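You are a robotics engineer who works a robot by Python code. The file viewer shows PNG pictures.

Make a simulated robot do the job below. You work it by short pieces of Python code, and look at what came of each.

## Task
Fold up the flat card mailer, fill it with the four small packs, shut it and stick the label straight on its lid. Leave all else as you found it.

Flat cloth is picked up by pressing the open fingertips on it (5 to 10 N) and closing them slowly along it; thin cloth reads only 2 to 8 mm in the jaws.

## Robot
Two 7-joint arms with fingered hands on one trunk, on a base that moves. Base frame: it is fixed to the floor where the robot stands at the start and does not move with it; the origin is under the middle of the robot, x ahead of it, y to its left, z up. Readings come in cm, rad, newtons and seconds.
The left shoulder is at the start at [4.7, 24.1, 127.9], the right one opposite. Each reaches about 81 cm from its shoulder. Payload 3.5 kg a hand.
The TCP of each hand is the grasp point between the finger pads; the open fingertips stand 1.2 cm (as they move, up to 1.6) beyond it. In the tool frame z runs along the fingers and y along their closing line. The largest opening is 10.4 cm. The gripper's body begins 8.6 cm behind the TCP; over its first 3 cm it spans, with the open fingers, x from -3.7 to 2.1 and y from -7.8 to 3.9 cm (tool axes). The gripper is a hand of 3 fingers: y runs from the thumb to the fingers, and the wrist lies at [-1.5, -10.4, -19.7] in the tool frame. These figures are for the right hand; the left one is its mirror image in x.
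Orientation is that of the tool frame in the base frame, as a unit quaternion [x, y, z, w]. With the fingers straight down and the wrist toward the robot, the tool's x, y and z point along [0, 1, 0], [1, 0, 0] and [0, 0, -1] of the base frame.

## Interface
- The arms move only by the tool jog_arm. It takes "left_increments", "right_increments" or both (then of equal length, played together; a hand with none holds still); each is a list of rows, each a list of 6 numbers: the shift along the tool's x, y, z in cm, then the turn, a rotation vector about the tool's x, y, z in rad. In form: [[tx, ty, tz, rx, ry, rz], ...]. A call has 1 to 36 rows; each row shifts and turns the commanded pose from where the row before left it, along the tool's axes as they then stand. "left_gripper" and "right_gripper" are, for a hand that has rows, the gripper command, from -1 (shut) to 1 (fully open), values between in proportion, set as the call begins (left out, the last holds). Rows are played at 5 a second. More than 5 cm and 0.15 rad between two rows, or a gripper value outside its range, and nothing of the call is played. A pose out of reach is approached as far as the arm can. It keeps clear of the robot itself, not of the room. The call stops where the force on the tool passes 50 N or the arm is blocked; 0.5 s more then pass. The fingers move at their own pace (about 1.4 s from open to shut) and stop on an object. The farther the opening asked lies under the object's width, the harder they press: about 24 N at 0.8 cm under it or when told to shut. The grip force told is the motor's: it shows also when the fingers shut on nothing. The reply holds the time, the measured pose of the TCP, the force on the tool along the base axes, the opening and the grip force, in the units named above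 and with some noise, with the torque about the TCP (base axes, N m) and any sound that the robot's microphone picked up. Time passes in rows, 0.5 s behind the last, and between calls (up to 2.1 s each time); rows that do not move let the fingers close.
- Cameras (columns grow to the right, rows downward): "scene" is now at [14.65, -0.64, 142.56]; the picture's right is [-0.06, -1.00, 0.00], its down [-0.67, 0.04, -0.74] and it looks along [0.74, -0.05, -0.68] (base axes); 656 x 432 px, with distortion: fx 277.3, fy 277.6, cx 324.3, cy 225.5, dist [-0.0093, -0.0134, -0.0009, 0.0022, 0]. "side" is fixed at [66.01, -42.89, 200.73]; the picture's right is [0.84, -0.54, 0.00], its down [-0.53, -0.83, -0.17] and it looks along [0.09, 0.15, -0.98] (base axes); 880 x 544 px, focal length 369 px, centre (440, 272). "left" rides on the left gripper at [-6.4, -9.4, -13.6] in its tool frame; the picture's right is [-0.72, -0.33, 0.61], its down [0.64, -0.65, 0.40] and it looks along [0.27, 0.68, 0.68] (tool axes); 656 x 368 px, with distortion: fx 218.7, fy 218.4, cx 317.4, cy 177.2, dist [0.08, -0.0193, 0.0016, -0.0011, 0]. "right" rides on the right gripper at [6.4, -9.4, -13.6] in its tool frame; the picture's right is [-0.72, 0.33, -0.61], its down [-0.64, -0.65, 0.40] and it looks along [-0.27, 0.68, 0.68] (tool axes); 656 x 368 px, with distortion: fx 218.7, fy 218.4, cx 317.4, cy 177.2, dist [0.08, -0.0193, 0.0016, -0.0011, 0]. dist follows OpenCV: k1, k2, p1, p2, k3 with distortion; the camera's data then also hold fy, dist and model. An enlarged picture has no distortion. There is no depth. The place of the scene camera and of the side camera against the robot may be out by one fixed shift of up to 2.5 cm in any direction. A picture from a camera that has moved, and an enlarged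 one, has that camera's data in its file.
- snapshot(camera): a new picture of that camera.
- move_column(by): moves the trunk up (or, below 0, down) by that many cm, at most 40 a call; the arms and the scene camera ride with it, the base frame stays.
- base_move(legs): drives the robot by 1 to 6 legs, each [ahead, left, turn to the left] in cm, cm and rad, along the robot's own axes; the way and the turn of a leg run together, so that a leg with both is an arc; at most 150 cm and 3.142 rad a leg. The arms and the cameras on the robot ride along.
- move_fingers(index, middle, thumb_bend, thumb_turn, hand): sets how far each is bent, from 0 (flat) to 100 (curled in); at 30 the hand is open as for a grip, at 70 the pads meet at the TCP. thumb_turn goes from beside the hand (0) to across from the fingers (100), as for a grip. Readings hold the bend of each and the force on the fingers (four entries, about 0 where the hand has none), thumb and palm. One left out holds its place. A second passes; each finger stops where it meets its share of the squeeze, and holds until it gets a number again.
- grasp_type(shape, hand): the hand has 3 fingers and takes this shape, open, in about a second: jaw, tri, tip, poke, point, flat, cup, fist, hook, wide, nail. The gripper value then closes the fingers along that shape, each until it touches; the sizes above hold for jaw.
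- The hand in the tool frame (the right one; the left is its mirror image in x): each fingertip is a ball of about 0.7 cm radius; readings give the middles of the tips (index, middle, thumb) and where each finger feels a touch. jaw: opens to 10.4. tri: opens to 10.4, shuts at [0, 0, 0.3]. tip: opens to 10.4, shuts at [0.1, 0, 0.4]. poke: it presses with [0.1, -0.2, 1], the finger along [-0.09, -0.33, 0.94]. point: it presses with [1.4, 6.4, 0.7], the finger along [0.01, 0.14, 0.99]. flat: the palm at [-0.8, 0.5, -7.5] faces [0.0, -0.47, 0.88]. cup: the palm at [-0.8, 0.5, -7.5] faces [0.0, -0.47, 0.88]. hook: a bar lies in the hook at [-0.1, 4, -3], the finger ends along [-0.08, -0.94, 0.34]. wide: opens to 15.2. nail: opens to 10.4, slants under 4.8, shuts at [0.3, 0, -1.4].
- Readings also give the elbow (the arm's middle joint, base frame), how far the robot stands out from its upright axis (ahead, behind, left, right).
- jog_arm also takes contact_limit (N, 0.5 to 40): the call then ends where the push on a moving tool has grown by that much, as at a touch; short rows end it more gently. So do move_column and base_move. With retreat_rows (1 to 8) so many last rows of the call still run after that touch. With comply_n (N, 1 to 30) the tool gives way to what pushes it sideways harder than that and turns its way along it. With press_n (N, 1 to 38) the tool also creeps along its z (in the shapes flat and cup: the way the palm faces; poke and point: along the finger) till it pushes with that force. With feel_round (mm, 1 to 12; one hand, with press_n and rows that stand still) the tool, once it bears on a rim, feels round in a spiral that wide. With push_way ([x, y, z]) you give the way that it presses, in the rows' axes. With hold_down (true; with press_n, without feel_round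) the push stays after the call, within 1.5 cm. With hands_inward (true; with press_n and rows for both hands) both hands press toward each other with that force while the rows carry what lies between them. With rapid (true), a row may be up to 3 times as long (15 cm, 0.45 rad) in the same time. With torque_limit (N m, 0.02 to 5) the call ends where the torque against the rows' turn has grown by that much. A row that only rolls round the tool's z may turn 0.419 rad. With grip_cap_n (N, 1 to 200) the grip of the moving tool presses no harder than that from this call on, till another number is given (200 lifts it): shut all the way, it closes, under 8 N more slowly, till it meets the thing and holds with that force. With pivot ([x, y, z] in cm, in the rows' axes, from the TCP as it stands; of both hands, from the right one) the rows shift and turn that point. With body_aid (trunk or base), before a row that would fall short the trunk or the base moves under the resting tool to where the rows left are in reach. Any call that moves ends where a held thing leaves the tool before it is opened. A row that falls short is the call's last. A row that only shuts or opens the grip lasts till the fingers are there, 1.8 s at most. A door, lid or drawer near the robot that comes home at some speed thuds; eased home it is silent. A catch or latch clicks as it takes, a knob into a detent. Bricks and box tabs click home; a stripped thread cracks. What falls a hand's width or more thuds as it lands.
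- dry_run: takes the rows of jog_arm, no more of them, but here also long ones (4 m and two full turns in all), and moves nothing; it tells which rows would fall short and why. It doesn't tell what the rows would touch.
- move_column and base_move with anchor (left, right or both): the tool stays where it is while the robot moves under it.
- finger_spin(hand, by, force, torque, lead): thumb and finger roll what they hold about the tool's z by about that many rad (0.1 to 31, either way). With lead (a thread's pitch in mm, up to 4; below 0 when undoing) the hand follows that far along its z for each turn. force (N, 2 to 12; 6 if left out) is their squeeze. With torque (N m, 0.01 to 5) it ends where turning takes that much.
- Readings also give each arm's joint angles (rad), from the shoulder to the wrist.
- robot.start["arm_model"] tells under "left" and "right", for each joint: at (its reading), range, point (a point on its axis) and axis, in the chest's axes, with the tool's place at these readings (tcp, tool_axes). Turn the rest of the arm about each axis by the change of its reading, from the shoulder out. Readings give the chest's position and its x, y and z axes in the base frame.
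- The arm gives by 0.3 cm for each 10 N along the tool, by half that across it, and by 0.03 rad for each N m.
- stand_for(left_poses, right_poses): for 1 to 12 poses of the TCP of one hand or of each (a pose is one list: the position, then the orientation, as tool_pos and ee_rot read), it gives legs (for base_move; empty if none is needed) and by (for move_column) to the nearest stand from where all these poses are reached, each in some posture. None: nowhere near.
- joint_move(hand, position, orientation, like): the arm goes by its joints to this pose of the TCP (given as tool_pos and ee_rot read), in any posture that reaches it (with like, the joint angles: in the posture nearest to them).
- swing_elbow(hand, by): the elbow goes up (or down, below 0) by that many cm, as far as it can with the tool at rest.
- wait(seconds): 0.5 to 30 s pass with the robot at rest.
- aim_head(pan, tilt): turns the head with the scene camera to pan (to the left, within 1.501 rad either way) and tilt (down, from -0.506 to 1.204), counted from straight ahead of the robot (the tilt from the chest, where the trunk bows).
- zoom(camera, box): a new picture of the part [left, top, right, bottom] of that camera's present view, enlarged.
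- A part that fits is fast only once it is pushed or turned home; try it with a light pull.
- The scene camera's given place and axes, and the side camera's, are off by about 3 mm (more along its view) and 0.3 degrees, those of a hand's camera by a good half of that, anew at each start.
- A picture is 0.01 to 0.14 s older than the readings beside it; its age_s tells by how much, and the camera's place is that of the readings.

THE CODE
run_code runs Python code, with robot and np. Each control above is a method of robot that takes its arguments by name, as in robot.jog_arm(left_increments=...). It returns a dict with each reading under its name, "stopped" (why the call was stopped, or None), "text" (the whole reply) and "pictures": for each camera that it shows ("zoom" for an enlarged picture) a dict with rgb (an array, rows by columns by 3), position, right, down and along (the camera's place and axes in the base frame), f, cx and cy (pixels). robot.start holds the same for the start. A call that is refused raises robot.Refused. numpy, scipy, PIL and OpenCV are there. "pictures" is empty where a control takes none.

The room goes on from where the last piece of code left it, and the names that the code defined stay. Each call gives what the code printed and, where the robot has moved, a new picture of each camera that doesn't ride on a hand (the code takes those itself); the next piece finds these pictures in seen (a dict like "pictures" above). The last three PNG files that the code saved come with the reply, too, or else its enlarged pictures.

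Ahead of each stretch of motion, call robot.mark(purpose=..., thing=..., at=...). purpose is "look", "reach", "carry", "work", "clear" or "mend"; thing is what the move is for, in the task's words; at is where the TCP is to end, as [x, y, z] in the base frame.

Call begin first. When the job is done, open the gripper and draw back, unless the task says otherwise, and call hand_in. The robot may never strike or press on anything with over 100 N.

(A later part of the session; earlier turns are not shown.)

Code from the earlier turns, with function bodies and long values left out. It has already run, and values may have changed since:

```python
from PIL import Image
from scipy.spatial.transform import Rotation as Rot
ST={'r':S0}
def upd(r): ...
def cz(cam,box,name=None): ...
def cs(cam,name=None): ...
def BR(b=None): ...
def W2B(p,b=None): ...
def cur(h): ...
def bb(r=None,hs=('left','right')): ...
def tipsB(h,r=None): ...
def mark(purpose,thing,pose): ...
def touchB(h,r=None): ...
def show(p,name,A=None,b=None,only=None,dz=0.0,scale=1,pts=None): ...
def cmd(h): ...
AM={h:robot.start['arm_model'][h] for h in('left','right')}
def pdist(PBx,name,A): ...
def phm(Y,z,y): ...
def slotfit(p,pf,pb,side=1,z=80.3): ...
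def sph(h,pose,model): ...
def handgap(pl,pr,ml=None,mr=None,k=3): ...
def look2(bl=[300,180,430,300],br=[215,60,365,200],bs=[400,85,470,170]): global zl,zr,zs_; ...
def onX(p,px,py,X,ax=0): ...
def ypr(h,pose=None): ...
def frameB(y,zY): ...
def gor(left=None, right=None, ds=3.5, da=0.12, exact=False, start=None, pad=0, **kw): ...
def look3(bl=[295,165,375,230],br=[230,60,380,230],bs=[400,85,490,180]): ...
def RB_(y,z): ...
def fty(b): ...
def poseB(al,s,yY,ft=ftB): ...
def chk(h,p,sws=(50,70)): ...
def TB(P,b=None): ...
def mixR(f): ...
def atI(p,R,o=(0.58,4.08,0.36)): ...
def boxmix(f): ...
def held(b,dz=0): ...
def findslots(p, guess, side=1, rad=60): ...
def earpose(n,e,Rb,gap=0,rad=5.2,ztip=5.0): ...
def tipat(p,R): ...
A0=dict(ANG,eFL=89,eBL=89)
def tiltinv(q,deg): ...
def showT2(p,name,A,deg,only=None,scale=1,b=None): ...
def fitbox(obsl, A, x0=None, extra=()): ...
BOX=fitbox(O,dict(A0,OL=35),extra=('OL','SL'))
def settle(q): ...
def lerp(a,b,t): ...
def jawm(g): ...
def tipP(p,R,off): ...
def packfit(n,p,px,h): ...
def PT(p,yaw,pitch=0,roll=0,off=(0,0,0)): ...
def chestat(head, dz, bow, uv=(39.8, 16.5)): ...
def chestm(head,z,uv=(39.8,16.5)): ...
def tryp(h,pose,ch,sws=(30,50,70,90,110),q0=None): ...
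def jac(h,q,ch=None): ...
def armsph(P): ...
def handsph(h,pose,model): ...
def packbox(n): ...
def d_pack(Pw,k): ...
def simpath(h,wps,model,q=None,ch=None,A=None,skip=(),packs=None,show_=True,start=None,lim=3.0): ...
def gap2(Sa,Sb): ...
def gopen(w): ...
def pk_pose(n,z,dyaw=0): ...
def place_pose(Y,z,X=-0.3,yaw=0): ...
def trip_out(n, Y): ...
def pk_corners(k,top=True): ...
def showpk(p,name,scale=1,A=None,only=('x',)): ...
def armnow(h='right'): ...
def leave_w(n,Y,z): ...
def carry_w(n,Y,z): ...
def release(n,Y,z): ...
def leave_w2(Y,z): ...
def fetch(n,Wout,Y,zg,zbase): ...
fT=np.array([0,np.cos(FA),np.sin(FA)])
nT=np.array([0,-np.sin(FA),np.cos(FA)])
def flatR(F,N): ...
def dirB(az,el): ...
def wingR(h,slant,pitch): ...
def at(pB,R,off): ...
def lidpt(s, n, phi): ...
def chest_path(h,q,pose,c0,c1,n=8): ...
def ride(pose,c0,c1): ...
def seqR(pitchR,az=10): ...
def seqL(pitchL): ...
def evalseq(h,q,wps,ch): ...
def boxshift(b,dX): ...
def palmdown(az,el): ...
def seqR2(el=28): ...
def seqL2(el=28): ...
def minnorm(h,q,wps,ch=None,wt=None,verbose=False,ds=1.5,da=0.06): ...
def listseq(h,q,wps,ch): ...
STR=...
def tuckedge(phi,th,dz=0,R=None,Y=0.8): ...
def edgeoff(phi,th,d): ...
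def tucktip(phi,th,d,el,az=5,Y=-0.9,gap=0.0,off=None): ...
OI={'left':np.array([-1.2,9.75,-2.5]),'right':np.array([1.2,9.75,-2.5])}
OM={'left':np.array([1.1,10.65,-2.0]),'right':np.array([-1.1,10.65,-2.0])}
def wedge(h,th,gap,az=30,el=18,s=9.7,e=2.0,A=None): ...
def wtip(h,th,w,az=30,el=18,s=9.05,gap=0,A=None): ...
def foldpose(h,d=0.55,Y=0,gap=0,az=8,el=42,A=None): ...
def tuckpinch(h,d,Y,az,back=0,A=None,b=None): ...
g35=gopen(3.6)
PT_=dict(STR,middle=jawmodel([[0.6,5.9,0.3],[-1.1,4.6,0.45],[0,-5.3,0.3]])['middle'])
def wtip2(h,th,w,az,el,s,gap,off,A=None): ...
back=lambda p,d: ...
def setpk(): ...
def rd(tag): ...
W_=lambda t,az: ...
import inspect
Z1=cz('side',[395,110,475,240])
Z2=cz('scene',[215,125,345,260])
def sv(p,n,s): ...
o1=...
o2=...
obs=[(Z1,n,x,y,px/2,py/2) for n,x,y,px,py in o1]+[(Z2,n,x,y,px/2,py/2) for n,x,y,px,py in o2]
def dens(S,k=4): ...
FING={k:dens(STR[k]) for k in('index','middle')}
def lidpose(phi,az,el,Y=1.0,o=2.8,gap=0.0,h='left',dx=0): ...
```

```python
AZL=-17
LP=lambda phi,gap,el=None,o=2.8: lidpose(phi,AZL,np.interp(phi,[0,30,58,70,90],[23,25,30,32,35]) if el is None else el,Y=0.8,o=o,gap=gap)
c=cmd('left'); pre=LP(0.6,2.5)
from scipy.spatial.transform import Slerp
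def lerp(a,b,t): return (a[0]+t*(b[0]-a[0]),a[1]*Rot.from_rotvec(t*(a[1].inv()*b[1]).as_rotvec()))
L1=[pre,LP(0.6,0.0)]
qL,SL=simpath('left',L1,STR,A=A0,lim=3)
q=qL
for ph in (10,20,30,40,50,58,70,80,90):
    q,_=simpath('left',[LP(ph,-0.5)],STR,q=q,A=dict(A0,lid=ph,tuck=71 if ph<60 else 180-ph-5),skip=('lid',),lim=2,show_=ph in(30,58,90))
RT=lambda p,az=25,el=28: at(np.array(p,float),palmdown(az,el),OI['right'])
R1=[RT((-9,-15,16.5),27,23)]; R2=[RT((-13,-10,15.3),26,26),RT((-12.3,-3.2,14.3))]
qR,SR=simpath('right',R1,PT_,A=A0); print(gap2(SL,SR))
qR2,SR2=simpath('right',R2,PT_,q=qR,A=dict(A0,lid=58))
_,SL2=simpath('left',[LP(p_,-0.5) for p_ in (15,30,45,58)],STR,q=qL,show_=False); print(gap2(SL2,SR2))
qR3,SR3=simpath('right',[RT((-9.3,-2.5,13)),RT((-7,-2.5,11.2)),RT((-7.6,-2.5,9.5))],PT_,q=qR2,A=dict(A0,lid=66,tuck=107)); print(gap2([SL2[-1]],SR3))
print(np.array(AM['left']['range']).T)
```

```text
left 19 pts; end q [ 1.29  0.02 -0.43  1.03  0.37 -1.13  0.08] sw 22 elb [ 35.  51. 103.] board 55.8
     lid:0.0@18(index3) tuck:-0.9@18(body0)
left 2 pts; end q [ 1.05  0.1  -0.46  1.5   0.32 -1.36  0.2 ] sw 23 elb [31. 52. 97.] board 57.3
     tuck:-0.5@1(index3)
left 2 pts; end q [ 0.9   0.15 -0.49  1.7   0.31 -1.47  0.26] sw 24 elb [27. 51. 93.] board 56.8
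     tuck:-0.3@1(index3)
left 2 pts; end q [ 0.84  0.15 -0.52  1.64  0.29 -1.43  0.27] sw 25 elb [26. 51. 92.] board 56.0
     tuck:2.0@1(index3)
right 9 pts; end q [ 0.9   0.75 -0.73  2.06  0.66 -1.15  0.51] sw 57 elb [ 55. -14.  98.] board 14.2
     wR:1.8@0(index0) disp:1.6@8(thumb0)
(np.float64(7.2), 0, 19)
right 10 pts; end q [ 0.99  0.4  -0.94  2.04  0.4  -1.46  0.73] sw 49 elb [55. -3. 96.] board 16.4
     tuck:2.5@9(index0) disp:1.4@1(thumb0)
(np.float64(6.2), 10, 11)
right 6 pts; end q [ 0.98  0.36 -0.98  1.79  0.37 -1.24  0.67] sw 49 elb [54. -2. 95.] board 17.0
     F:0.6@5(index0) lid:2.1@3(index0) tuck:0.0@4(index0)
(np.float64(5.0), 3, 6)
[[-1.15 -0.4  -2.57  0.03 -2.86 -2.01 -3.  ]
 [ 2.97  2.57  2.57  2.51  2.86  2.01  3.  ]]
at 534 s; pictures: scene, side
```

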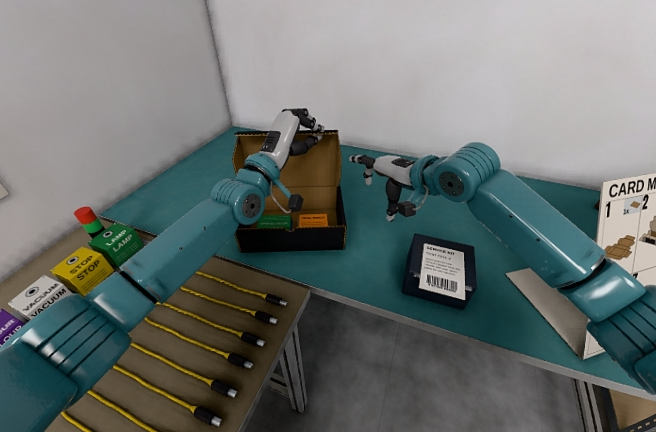

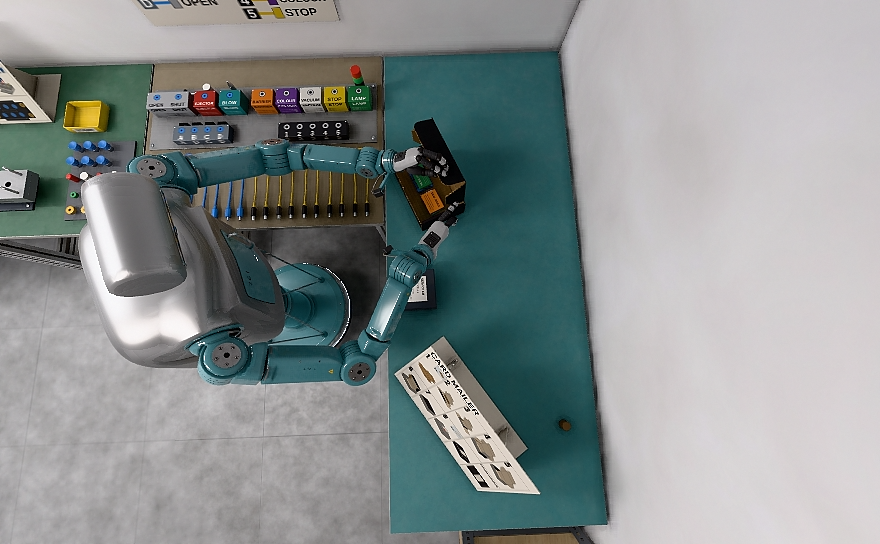

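```python
R1=[RT((-8,-15,17.6),27,24),RT((-12.6,-10.5,16),26,27)]
qR,SR=simpath('right',R1,PT_,A=A0); pre=LP(0.6,1.6,el=25); qL,SL=simpath('left',[pre],STR,A=A0); print(gap2(SL,SR))
mark('reach','mailer lid',pre)
r=upd(robot.move_fingers(hand='left',index=0,middle=0,thumb_bend=33)); bb(r); print(tipsB('left'))
```

```text
right 13 pts; end q [ 0.94  0.64 -0.82  2.17  0.56 -1.37  0.66] sw 54 elb [ 55. -10.  97.] board 14.2
     wR:1.8@0(index0) disp:2.5@10(thumb0)
left 18 pts; end q [ 1.37 -0.   -0.43  0.93  0.39 -1.15  0.07] sw 23 elb [ 36.  51. 105.] board 55.8
     lid:1.6@17(index3) tuck:0.8@17(body0)
(np.float64(7.2), 0, 18)
t 535.3 stopped: None
  L B [ 2.48 -6.24 24.39] F [ 0.38 -0.55  0.4 ] w 6.81 g 0.0 ff [0.0, 0.0, 0.0, 0.1, 0.0, 0.0] elbT [31.38 52.84 98.87]
  R B [ -3.75 -18.6   12.19] F [0.59 0.08 1.2 ] w 13.91 g 0.1 ff [0.1, 0.1, 0.0, 0.1, 0.0, 0.1] elbT [57.15 -5.62 99.44]
[[ 3.68 -7.27 26.77]
 [ 5.78 -6.04 28.89]
 [ 1.17 -5.67 19.06]]
at 535 s; pictures: scene, side
```

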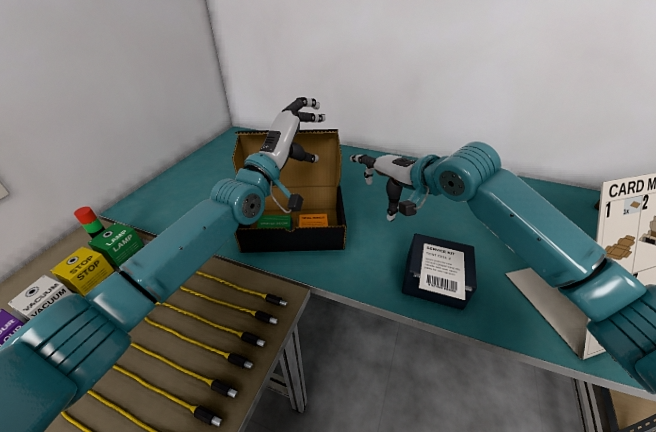

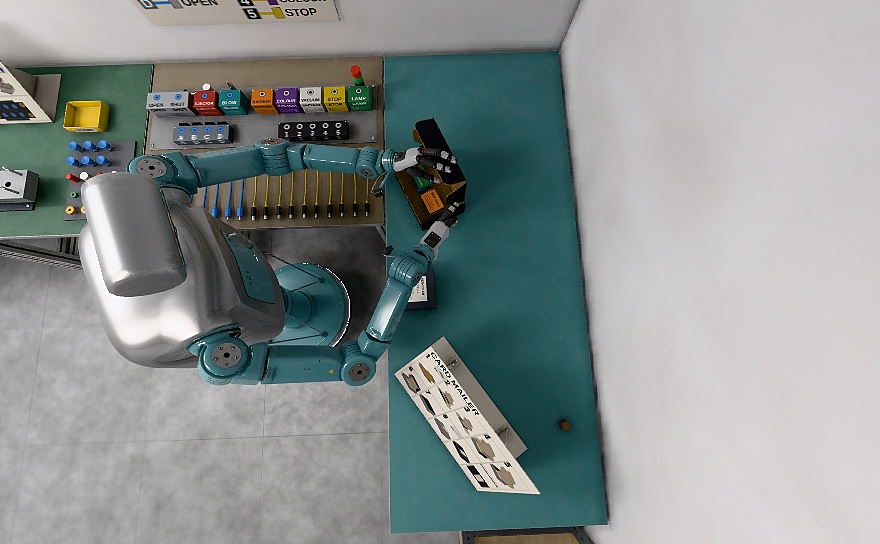

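```python
c=cmd('left'); m=lerp(c,pre,0.4); m=(m[0]+[0,0,1.6],m[1])
simpath('left',[m,pre],STR,A=A0)
r=gor([m,pre],R1,ds=2.0,da=0.085); print(tipsB('left'),tipsB('right'))
Z1=cz('side',[385,110,475,240]); Z2=cz('scene',[205,110,365,275]); show(Z1,'a.png',A0,only=['F','lid','tuck','wL','wR','SR']); show(Z2,'b.png',A0,only=['F','lid','tuck','wL','wR','SR'],scale=1.4); CR=cs('right'); show(CR,'c.png',A0,only=['F','lid','tuck','wL','wR','SR'],scale=1.5)
```

```text
left 18 pts; end q [ 1.37 -0.01 -0.43  0.93  0.39 -1.15  0.07] sw 23 elb [ 36.  51. 105.] board 55.9
     lid:1.6@17(index3) tuck:0.8@17(body0)
t 538.4 stopped: None
  >> left joints allow a turn about the tool's z of: [0.524, -1.047]
  >> right joints allow a turn about the tool's z of: [0.873, -3.665]
  L B [ 2.82  3.4  19.15] F [ 0.14 -0.28  0.9 ] w 11.73 g 0.1 ff [0.4, 0.0, 0.1, 0.1, 0.0, 0.1] elbT [ 35.11  52.48 106.58]
  R B [-20.25 -15.54  11.43] F [-0.13 -0.52 -0.8 ] w 13.91 g 0.1 ff [0.0, 0.0, 0.0, 0.1, 0.0, 0.0] elbT [ 55.46 -10.16  97.07]
[[ 9.36  0.29 21.62]
 [12.5   1.54 23.6 ]
 [-1.93  5.87 17.58]] [[-12.81 -10.59  15.75]
 [-15.93 -14.61  11.92]
 [-24.82 -18.33  10.13]]
at 539 s; pictures: scene, side, a.png, b.png, c.png
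```

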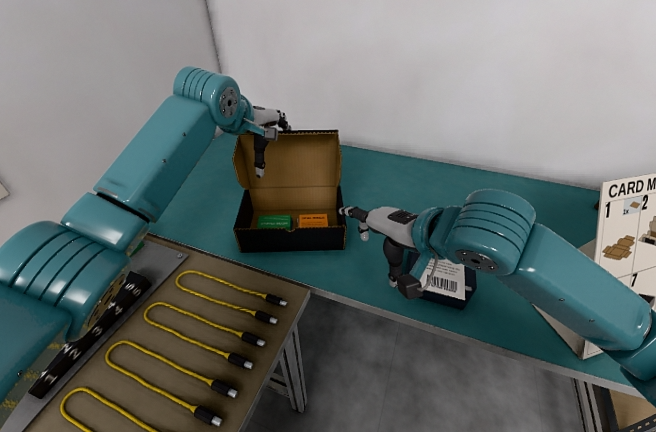

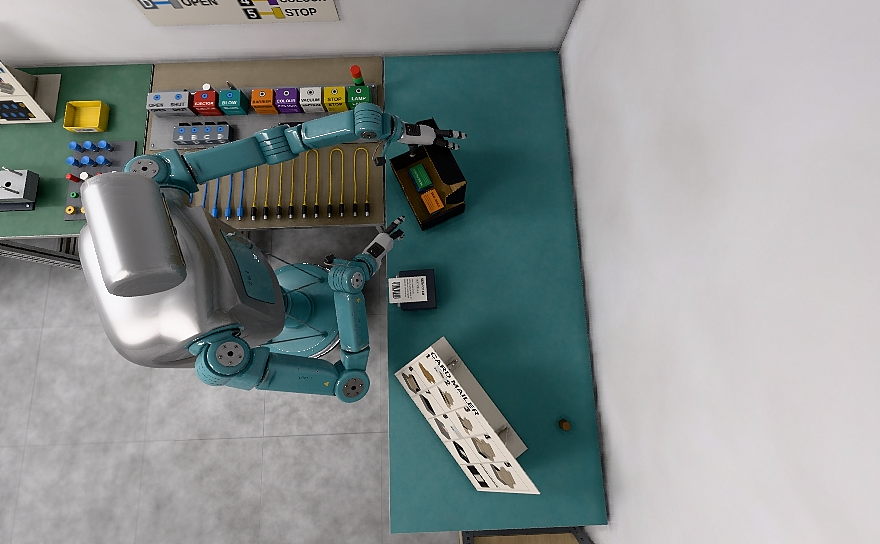

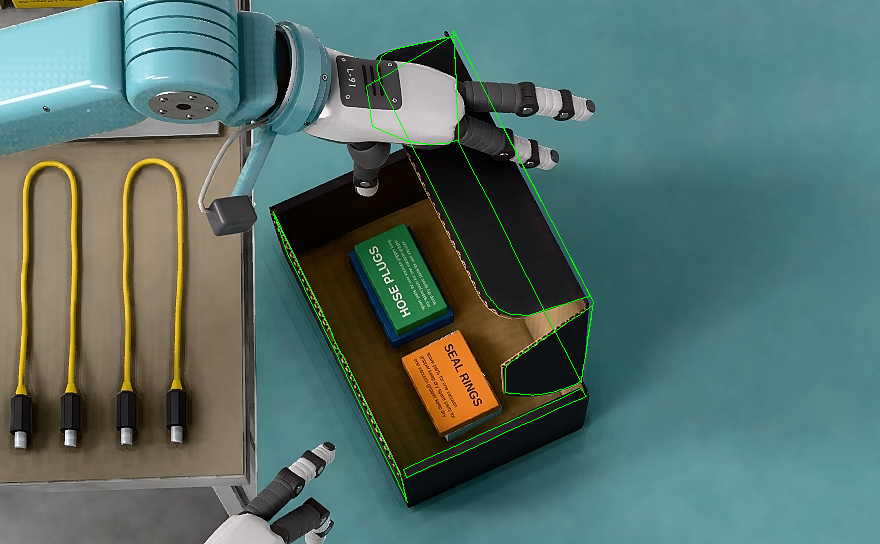

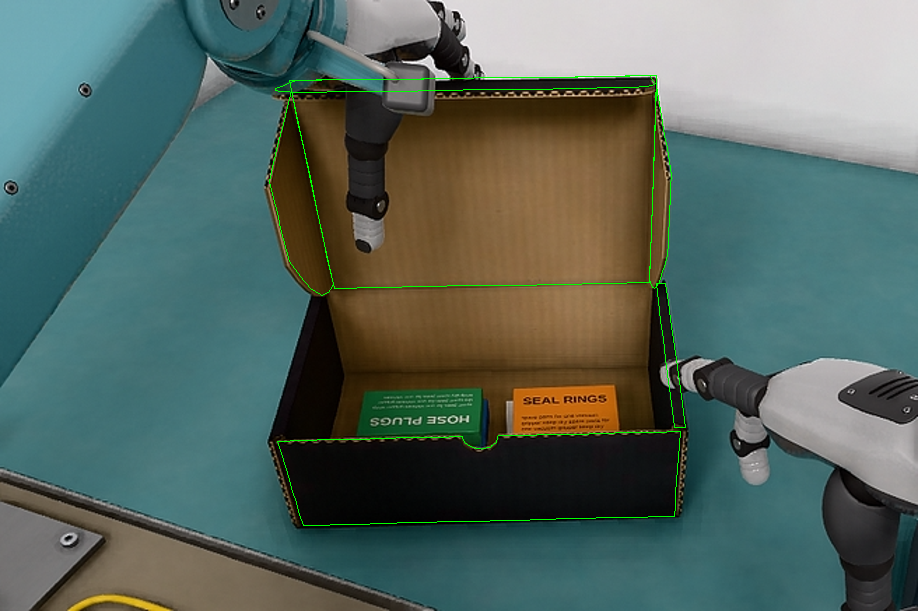

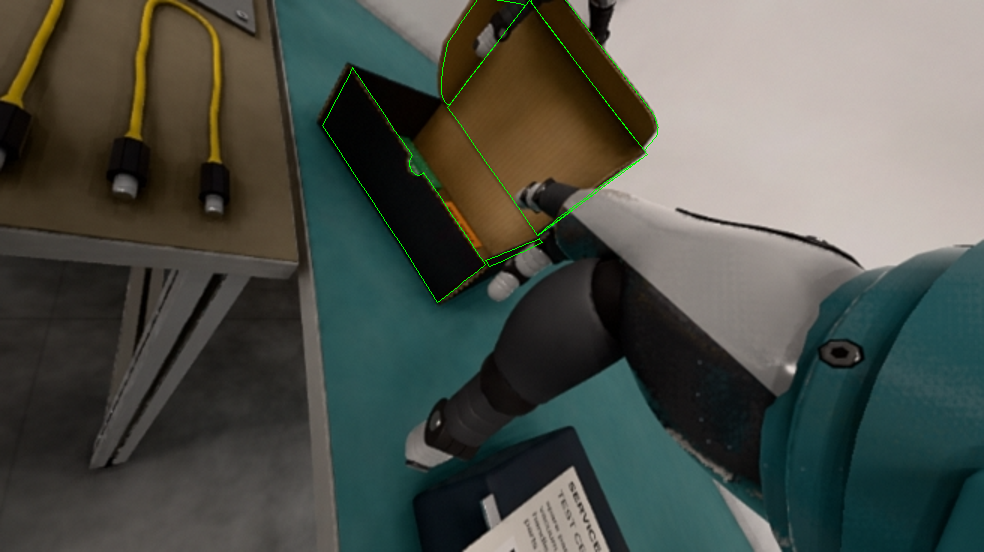

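```python
r=ST['r']; print(r['text']); print(touchB('left'))
d=robot.dry_run(left_increments=[[0,0,0,0,0,0]]); print(d['text'])
```

```text
time_s: 538.4
left_tool_pos: [93.89, 4.14, 99.15]
left_ee_rot: [0.836, 0.534, 0.07, 0.103]
left_wrist_force: [0.1, -0.3, 0.9]
left_torque: [-0.01, 0.0, 0.0]
left_gripper_width: 11.73
left_grasp_force: 0.1
left_shape: fingers
left_bend: [17.0, 0.0, 33.0, 100.0]
left_finger forces: [0.4, 0.0, 0.1, 0.1, 0.0, 0.1]
left_fingertips: [[-1.02, 7.56, -0.63], [1.11, 10.59, -1.88], [0.95, -5.49, 0.23]]
left_touch: [[-1.11, 5.51, -2.25], -, -]
left_joint angles: [1.419, 0.075, -0.639, 0.93, 0.539, -1.101, 0.169]
left_elbow: [57.95, 25.07, 106.58]
right_tool_pos: [68.51, -11.57, 91.43]
right_ee_rot: [0.579, 0.809, 0.085, 0.06]
right_wrist_force: [-0.2, -0.5, -0.8]
right_torque: [-0.03, 0.02, -0.01]
right_gripper_width: 13.91
right_grasp_force: 0.1
right_shape: fingers
right_bend: [0.0, 42.0, 33.0, 100.0]
right_finger forces: [0.0, 0.0, 0.0, 0.1, 0.0, 0.0]
right_fingertips: [[1.12, 9.57, -2.39], [-1.09, 4.29, 0.4], [-0.46, -5.49, 0.17]]
right_joint angles: [0.942, 0.637, -0.819, 2.161, 0.571, -1.365, 0.651]
right_elbow: [41.1, -38.6, 97.07]
left joints allow a turn about the tool's z of: [0.524, -1.047]
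right joints allow a turn about the tool's z of: [0.873, -3.665]
trunk travel left (down, up): [-23.9, 51.5]
robot x, y, heading: [17.95, 4.78, -0.107]
stands out: [86.4, 24.0, 31.9, 47.7]
chest position: [24.25, 4.05, 114.6]
chest axes: [[0.9777, -0.1074, -0.1806], [0.1092, 0.994, 0.0], [0.1795, -0.0197, 0.9836]]
head pan, tilt: [-0.063, 0.742]
[array([ 7.05,  0.9 , 22.68]), None, None]
every row is in reach
left fingertips at the last pose, as now bent (base frame): [[100.4, 0.1, 101.8], [103.3, 1.1, 103.5], [89.5, 7.2, 97.5]]
at 539 s; pictures: scene, side
```

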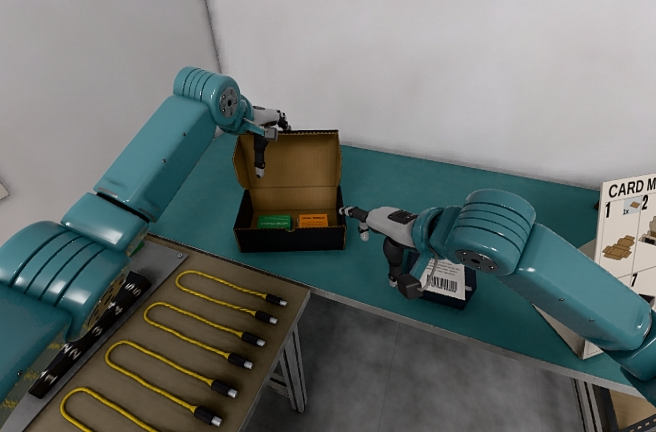

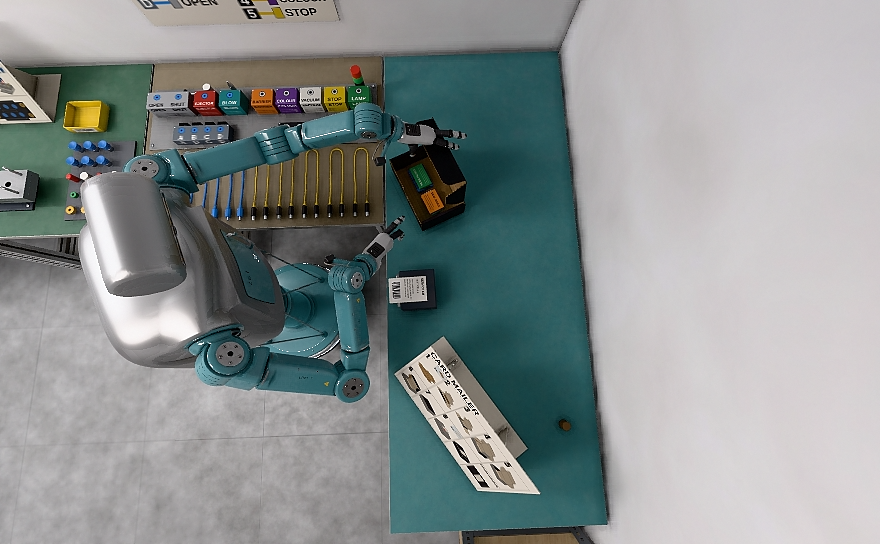

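```python
CPT=np.array([-1.11,5.51,-2.25]); TIPL=np.array([-1.02,7.56,-0.63])
def hookpose(phi,el=25,i=0.7,Y=0.9):
    R=palmdown(AZL,el); fx,fz=lidpt(14.95,0,phi); p=at(np.array([fx,Y,fz+0.1]),R,CPT)
    t=W2B(p[0]+R.apply(TIPL)); a=np.radians(phi); n=(t[0]-7.65)*np.cos(a)+(t[2]-7.65)*np.sin(a)
    up=max(0,0.85-n); d=np.array([np.cos(a)*up,0,np.sin(a)*up-i])
    return (p[0]+BR().apply(d),R)
LM=dict(STR); LM['index']=np.vstack([np.linspace([1.02,7.56,-0.63,.72],[1.1,6.2,-4.2,1.0],5),np.linspace([1.1,6.2,-4.2,1.0],[1,3.2,-7.7,1.15],5)[1:]])
P=[hookpose(3.5,i=0.45)]+[hookpose(ph,i=0.75) for ph in (7,13,19,25,30,35)]
for p in P+[hookpose(ph) for ph in (45,58,70,90)]: print(W2B(p[0]).round(1),W2B(p[0]+p[1].apply(TIPL)).round(1),W2B(p[0]+p[1].apply([0.95,-5.49,0.23])).round(1))
simpath('left',P,LM,A=dict(A0,lid=35),skip=('lid','tuck'))
mark('work','mailer lid',P[-1])
r=gor(P,ds=0.8,contact_limit=10); print(tipsB('left'),touchB('left'),r['left_bend'])
def look(A,only=('F','lid','tuck','wL','wR','SR','SL')):
    global Z1,Z2,CR
    Z1=cz('side',[385,110,475,240]); Z2=cz('scene',[205,125,365,275]); CR=cs('right')
    show(Z1,'a.png',A,only=only,scale=1.5); show(Z2,'b.png',A,only=only,scale=1.5); show(CR,'c.png',A,only=only,scale=1.5)
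look(dict(A0,lid=38))
```

```text
[ 2.5  3.4 18.7] [ 9.   0.3 21.1] [-2.3  5.8 17.2]
[ 1.6  3.4 18.3] [ 8.1  0.3 20.8] [-3.2  5.8 16.8]
[ 0.   3.4 18.1] [ 6.6  0.3 20.5] [-4.7  5.8 16.5]
[-1.5  3.4 17.6] [ 5.1  0.3 20.1] [-6.2  5.8 16.1]
[-2.9  3.4 17. ] [ 3.6  0.3 19.5] [-7.7  5.8 15.5]
[-4.1  3.4 16.4] [ 2.5  0.3 18.9] [-8.9  5.8 14.9]
[-5.2  3.4 15.7] [ 1.4  0.3 18.2] [-10.    5.8  14.2]
[-7.2  3.4 14.1] [-0.6  0.3 16.5] [-12.    5.8  12.6]
[-9.1  3.4 11.8] [-2.5  0.3 14.3] [-13.8   5.8  10.3]
[-10.3   3.4   9.6] [-3.8  0.3 12. ] [-15.1   5.8   8. ]
[-11.6   3.4   5.4] [-5.   0.3  7.8] [-16.3   5.8   3.8]
left 6 pts; end q [ 1.16  0.23 -0.66  1.48  0.46 -1.29  0.37] sw 38 elb [30. 55. 99.] board 57.0
     
t 542.7 stopped: None
  >> left joints allow a turn about the tool's z of: [1.396, -1.745]
  L B [-5.22  3.18 16.2 ] F [-0.93  0.18  5.5 ] w 13.86 g 2.5 ff [3.4, 1.8, 0.0, 0.0, 0.0, 0.0] elbT [29.99 55.15 99.09]
  R B [-20.28 -15.57  11.46] F [ 0.02  0.61 -0.2 ] w 13.91 g 0.0 ff [0.0, 0.1, 0.0, 0.2, 0.1, 0.1] elbT [ 55.2  -10.15  96.69]
[[ 2.76 -0.14 20.97]
 [ 4.01  1.54 20.09]
 [-9.97  5.59 14.54]] [array([ 1.13,  0.2 , 21.36]), array([ 1.24,  2.19, 21.35]), None] [0.0, 4.0, 32.0, 100.0]
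at 543 s; pictures: scene, side, a.png, b.png, c.png
```

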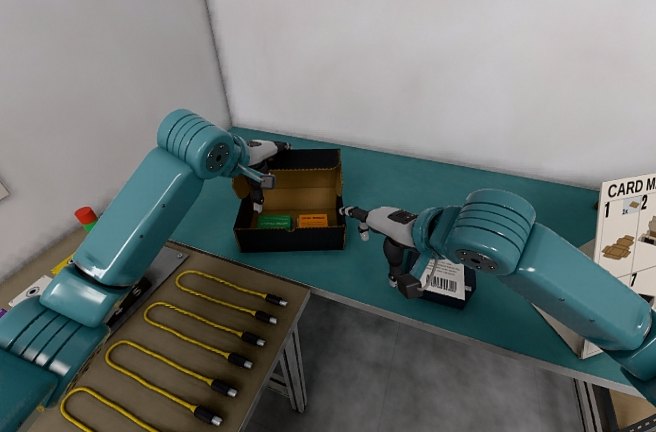

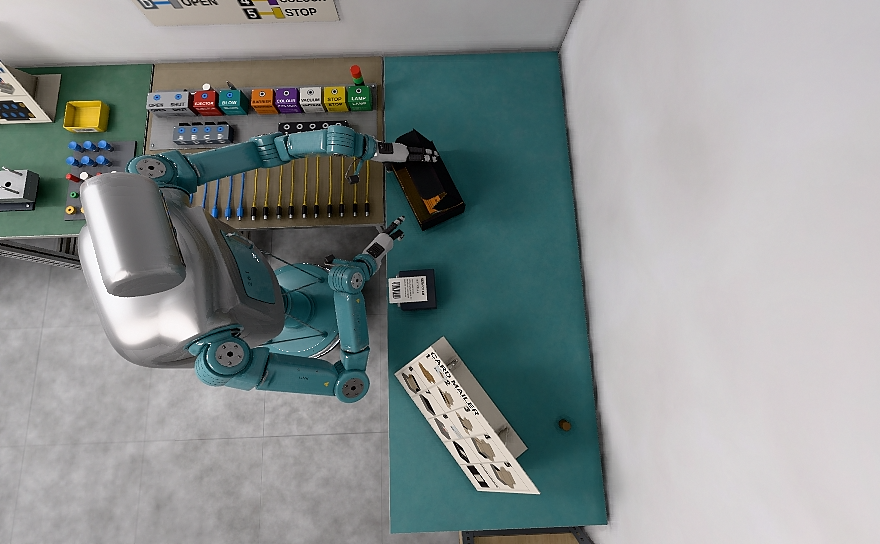

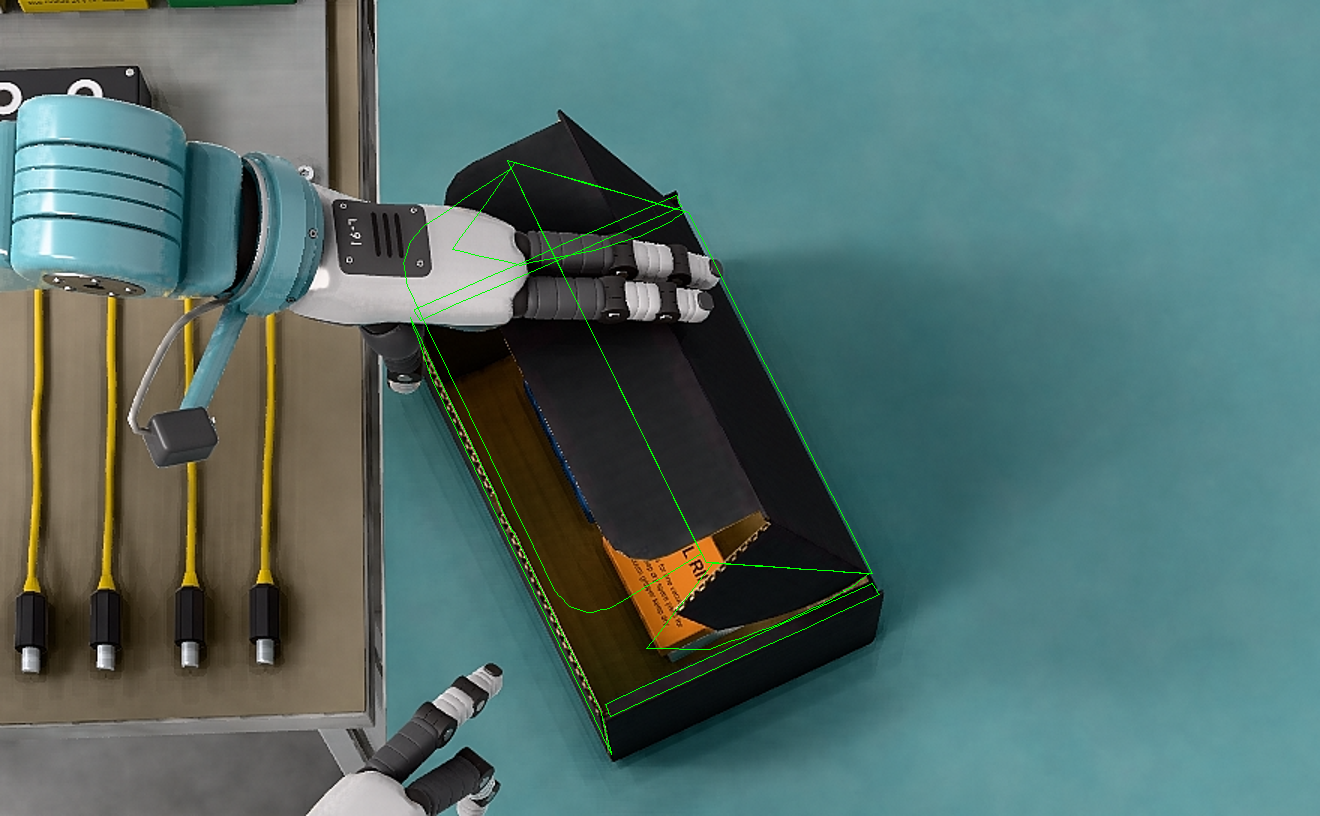

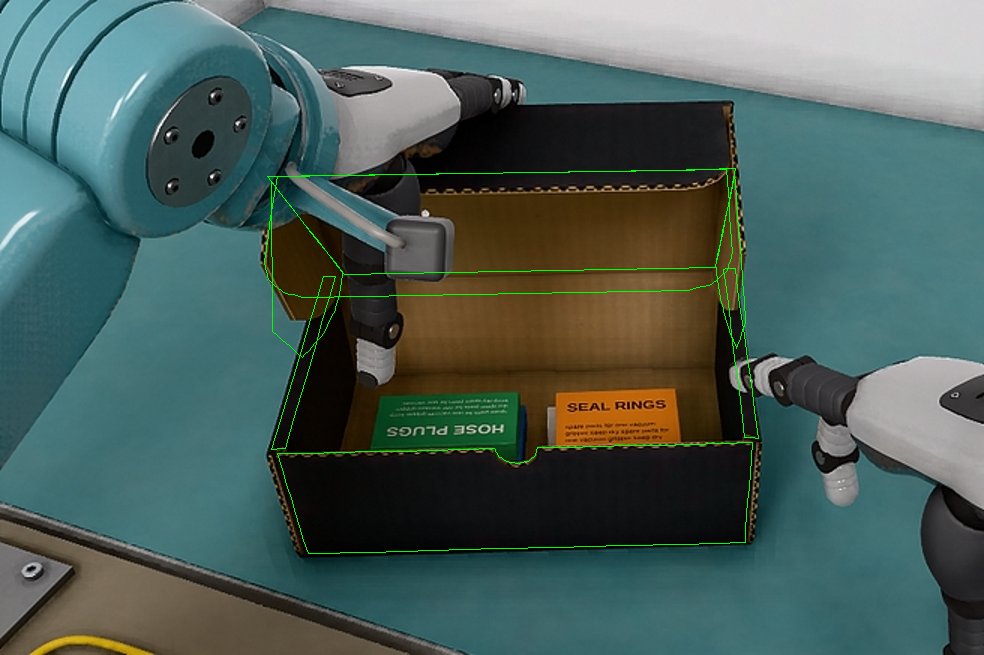

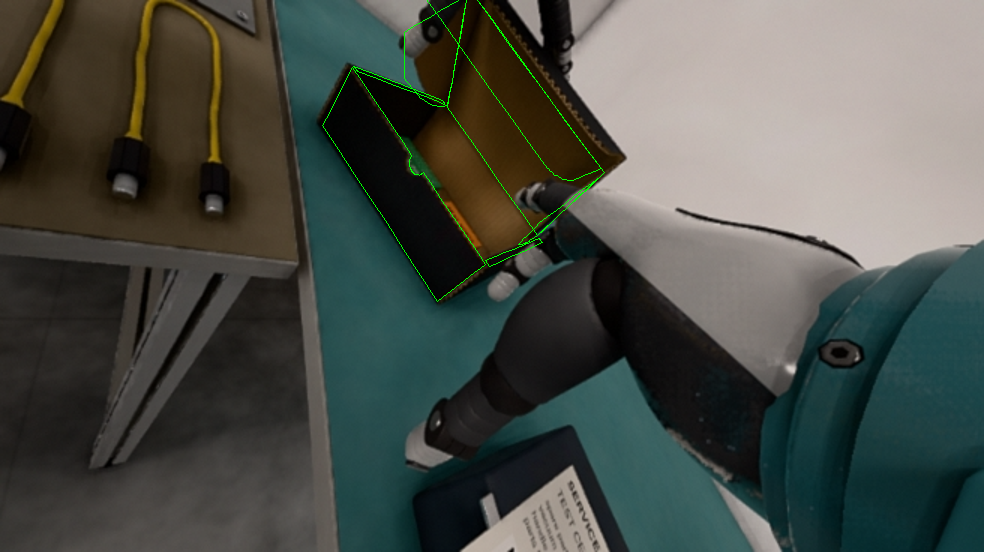

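```python
a=cz('side',[425,190,475,225]); sv(a,'a.png',1.2)
a=cz('scene',[315,170,365,215]); sv(a,'b.png',1.3)
a=cz('scene',[220,175,270,220]); sv(a,'c.png',1.3)
print(ST['r']['left_fingertips'])
```

```text
[[-0.91, 9.55, -2.35], [1.06, 10.01, -1.32], [0.95, -5.49, 0.23]]
at 543 s; pictures: a.png, b.png, c.png
```

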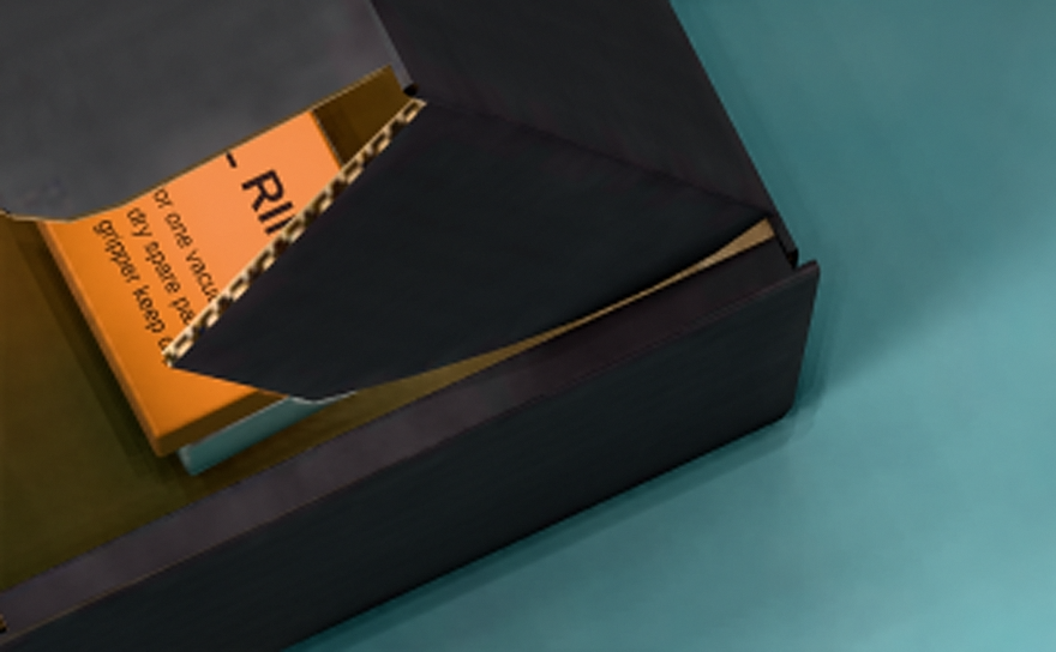

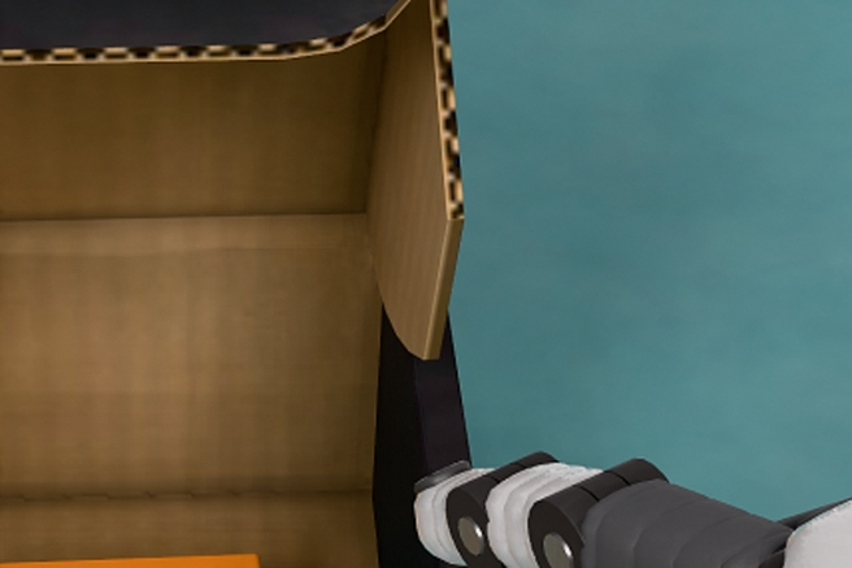

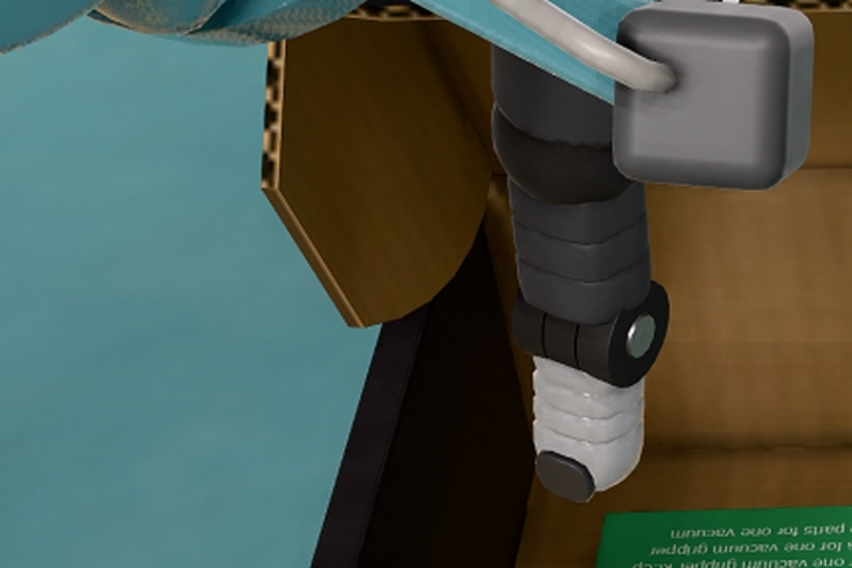

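```python
c=cmd('left'); print(W2B(c[0]).round(2),W2B(LP(25,-0.8,25,1.7)[0]).round(2))
P=[LP(31,-0.7,25.5,1.9),LP(37,-0.6,26.5,2.0),LP(43,-0.5,27.5,2.1),LP(49,-0.5,28.5,2.2),LP(54,-0.5,29.5,2.2)]
for p in P: print(W2B(p[0]).round(1),W2B(p[0]+p[1].apply(OI['left'])).round(1))
simpath('left',P,STR,A=dict(A0,lid=54),skip=('lid','tuck'))
mark('work','mailer lid',P[-1])
r=gor(P,ds=0.7,contact_limit=6); print(tipsB('left'),touchB('left'),r['left_bend'])
look(dict(A0,lid=54))
```

```text
[-5.33  3.28 15.5 ] [-5.17  4.04 16.01]
[-6.4  4.  15.3] [ 1.8  0.2 20. ]
[-7.6  4.  14.6] [ 0.6  0.2 19.2]
[-8.8  4.  13.8] [-0.5  0.2 18.2]
[-9.9  4.  12.7] [-1.5  0.1 16.9]
[-10.8   4.   11.8] [-2.3  0.2 15.9]
left 5 pts; end q [ 1.02  0.3  -0.67  1.7   0.45 -1.41  0.44] sw 38 elb [27. 56. 96.] board 57.1
     
t 546.3 stopped: None
  >> left joints allow a turn about the tool's z of: [1.745, -1.571]
  L B [-10.81   4.16  12.18] F [ 1.32 -0.03  0.5 ] w 14.42 g 0.9 ff [1.3, 0.0, 0.1, 0.1, 0.1, 0.0] elbT [27.46 56.12 96.77]
  R B [-20.23 -15.56  11.44] F [-0.07  0.5  -0.4 ] w 13.91 g 0.1 ff [0.0, 0.1, 0.1, 0.1, 0.0, 0.0] elbT [ 55.21 -10.27  96.95]
[[ -1.98   0.57  16.63]
 [ -0.78   2.19  15.67]
 [-15.69   6.65  11.16]] [array([-4.99,  1.33, 17.57]), None, None] [0.0, 0.0, 32.0, 100.0]
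at 546 s; pictures: scene, side, a.png, b.png, c.png
```

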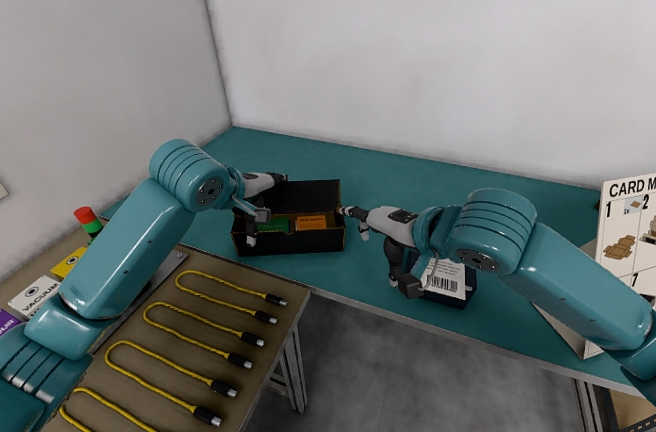

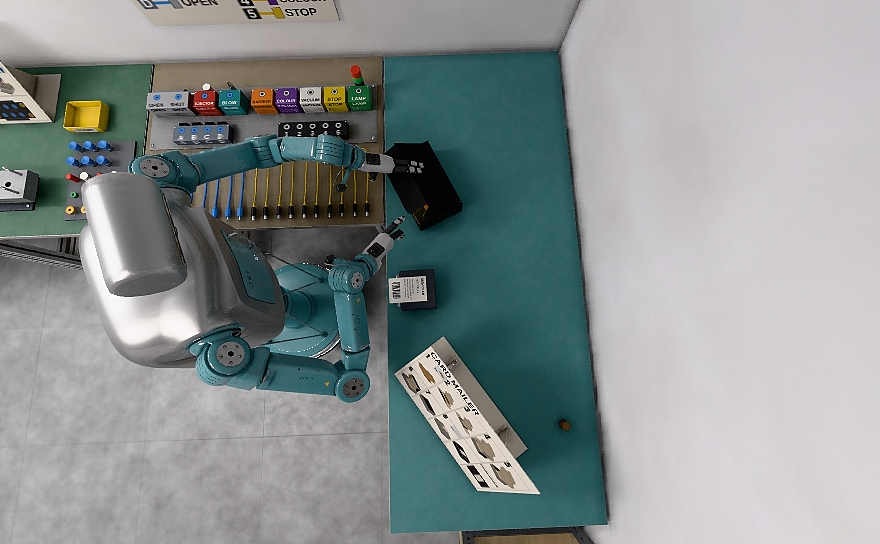

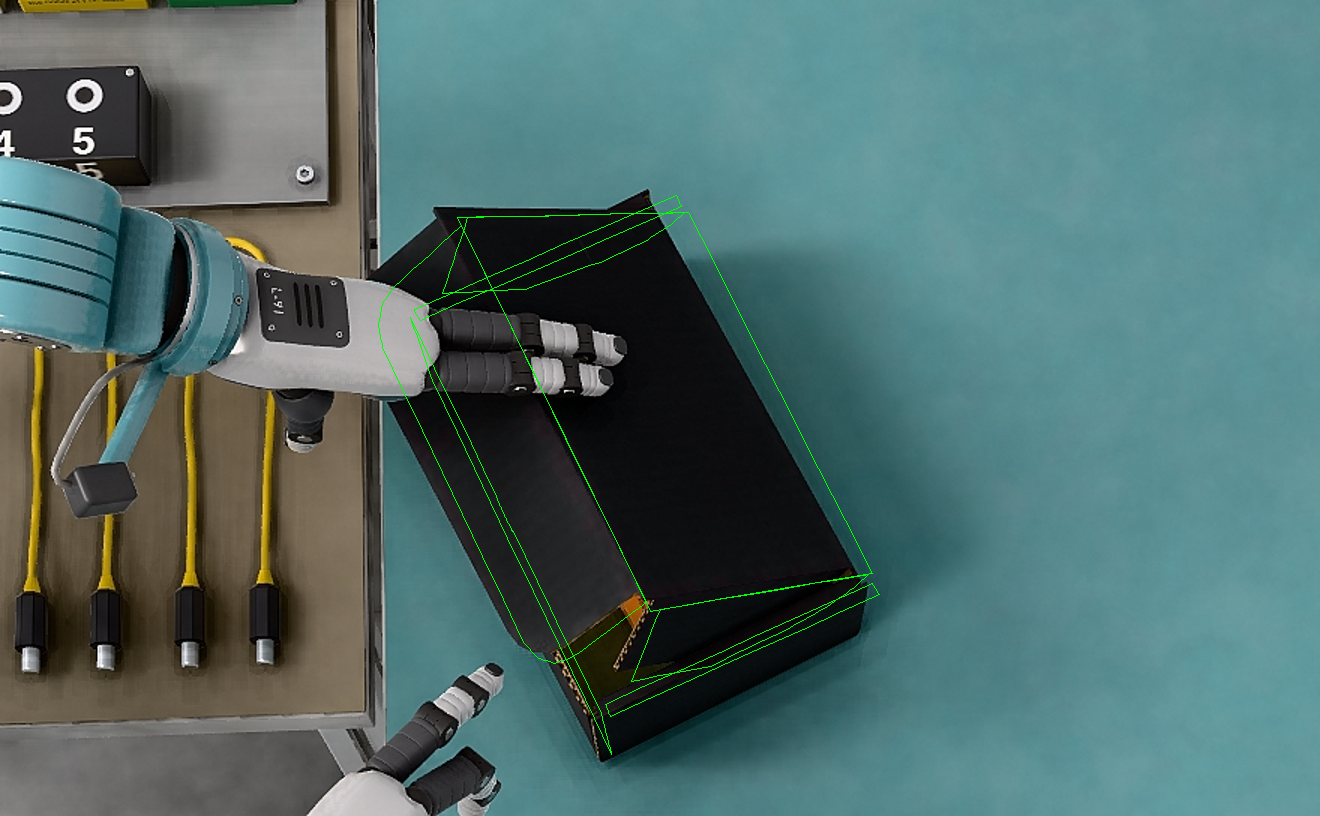

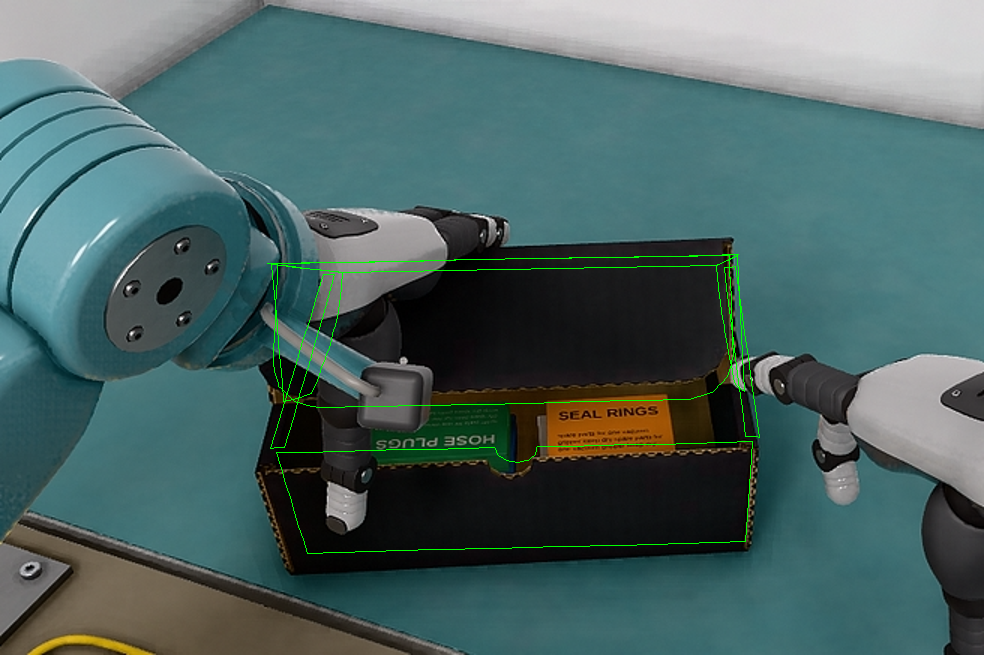

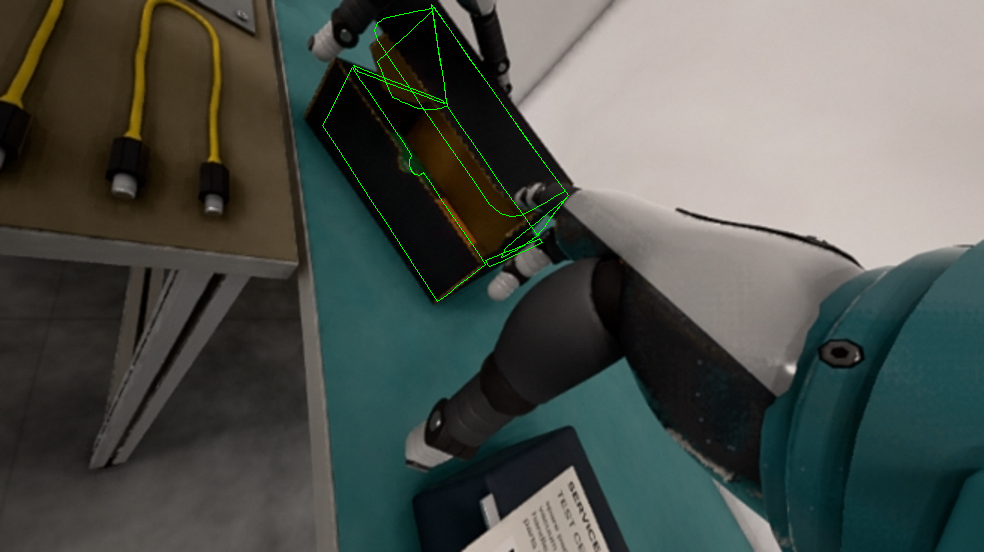

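```python
o1=[('lid',30.1,10.95,437,208),('lid',30.1,-10.95,650,598),('OR',-7.8,-12.1,600,762),('OR',7.8,-12.1,858,636),('OL',7.8,19.6,647,190),('F',-15.15,-11.75,593,714),('wR',27.15,-17.6,617,668),('tuck',37.05,-8.4,518,638)]
o2=[('lid',30.1,-10.95,731,239),('OR',-7.8,-19.6,757,444),('OR',-7.8,-12.1,749,549),('OL',-7.8,19.6,258,469),('OL',-7.8,12.1,290,573),('F',-14.1,0,511,473),('tuck',37.05,-8.4,684,379)]
obs=[(Z1,n,x,y,px/1.5,py/1.5) for n,x,y,px,py in o1]+[(Z2,n,x,y,px/1.5,py/1.5) for n,x,y,px,py in o2]
b=fitbox(obs,dict(A0,lid=50),extra=('lid','tuck','wR','F'))
A=dict(A0,lid=50,wR=88,wL=88)
a=cz('side',[400,190,460,235]); sv(a,'a.png',1.3)
a=cz('scene',[305,180,365,235]); sv(a,'b.png',1.5)
CL=cs('left'); show(CL,'c.png',A,b=b,only=['F','tuck'],scale=2)
```

```text
res 0.23 u,v,a,roll [74.4  50.15] [27.47  0.39] {'lid': np.float64(49.8), 'tuck': np.float64(72.3), 'wR': np.float64(89.0), 'F': np.float64(89.8)}
at 546 s; pictures: a.png, b.png, c.png
```

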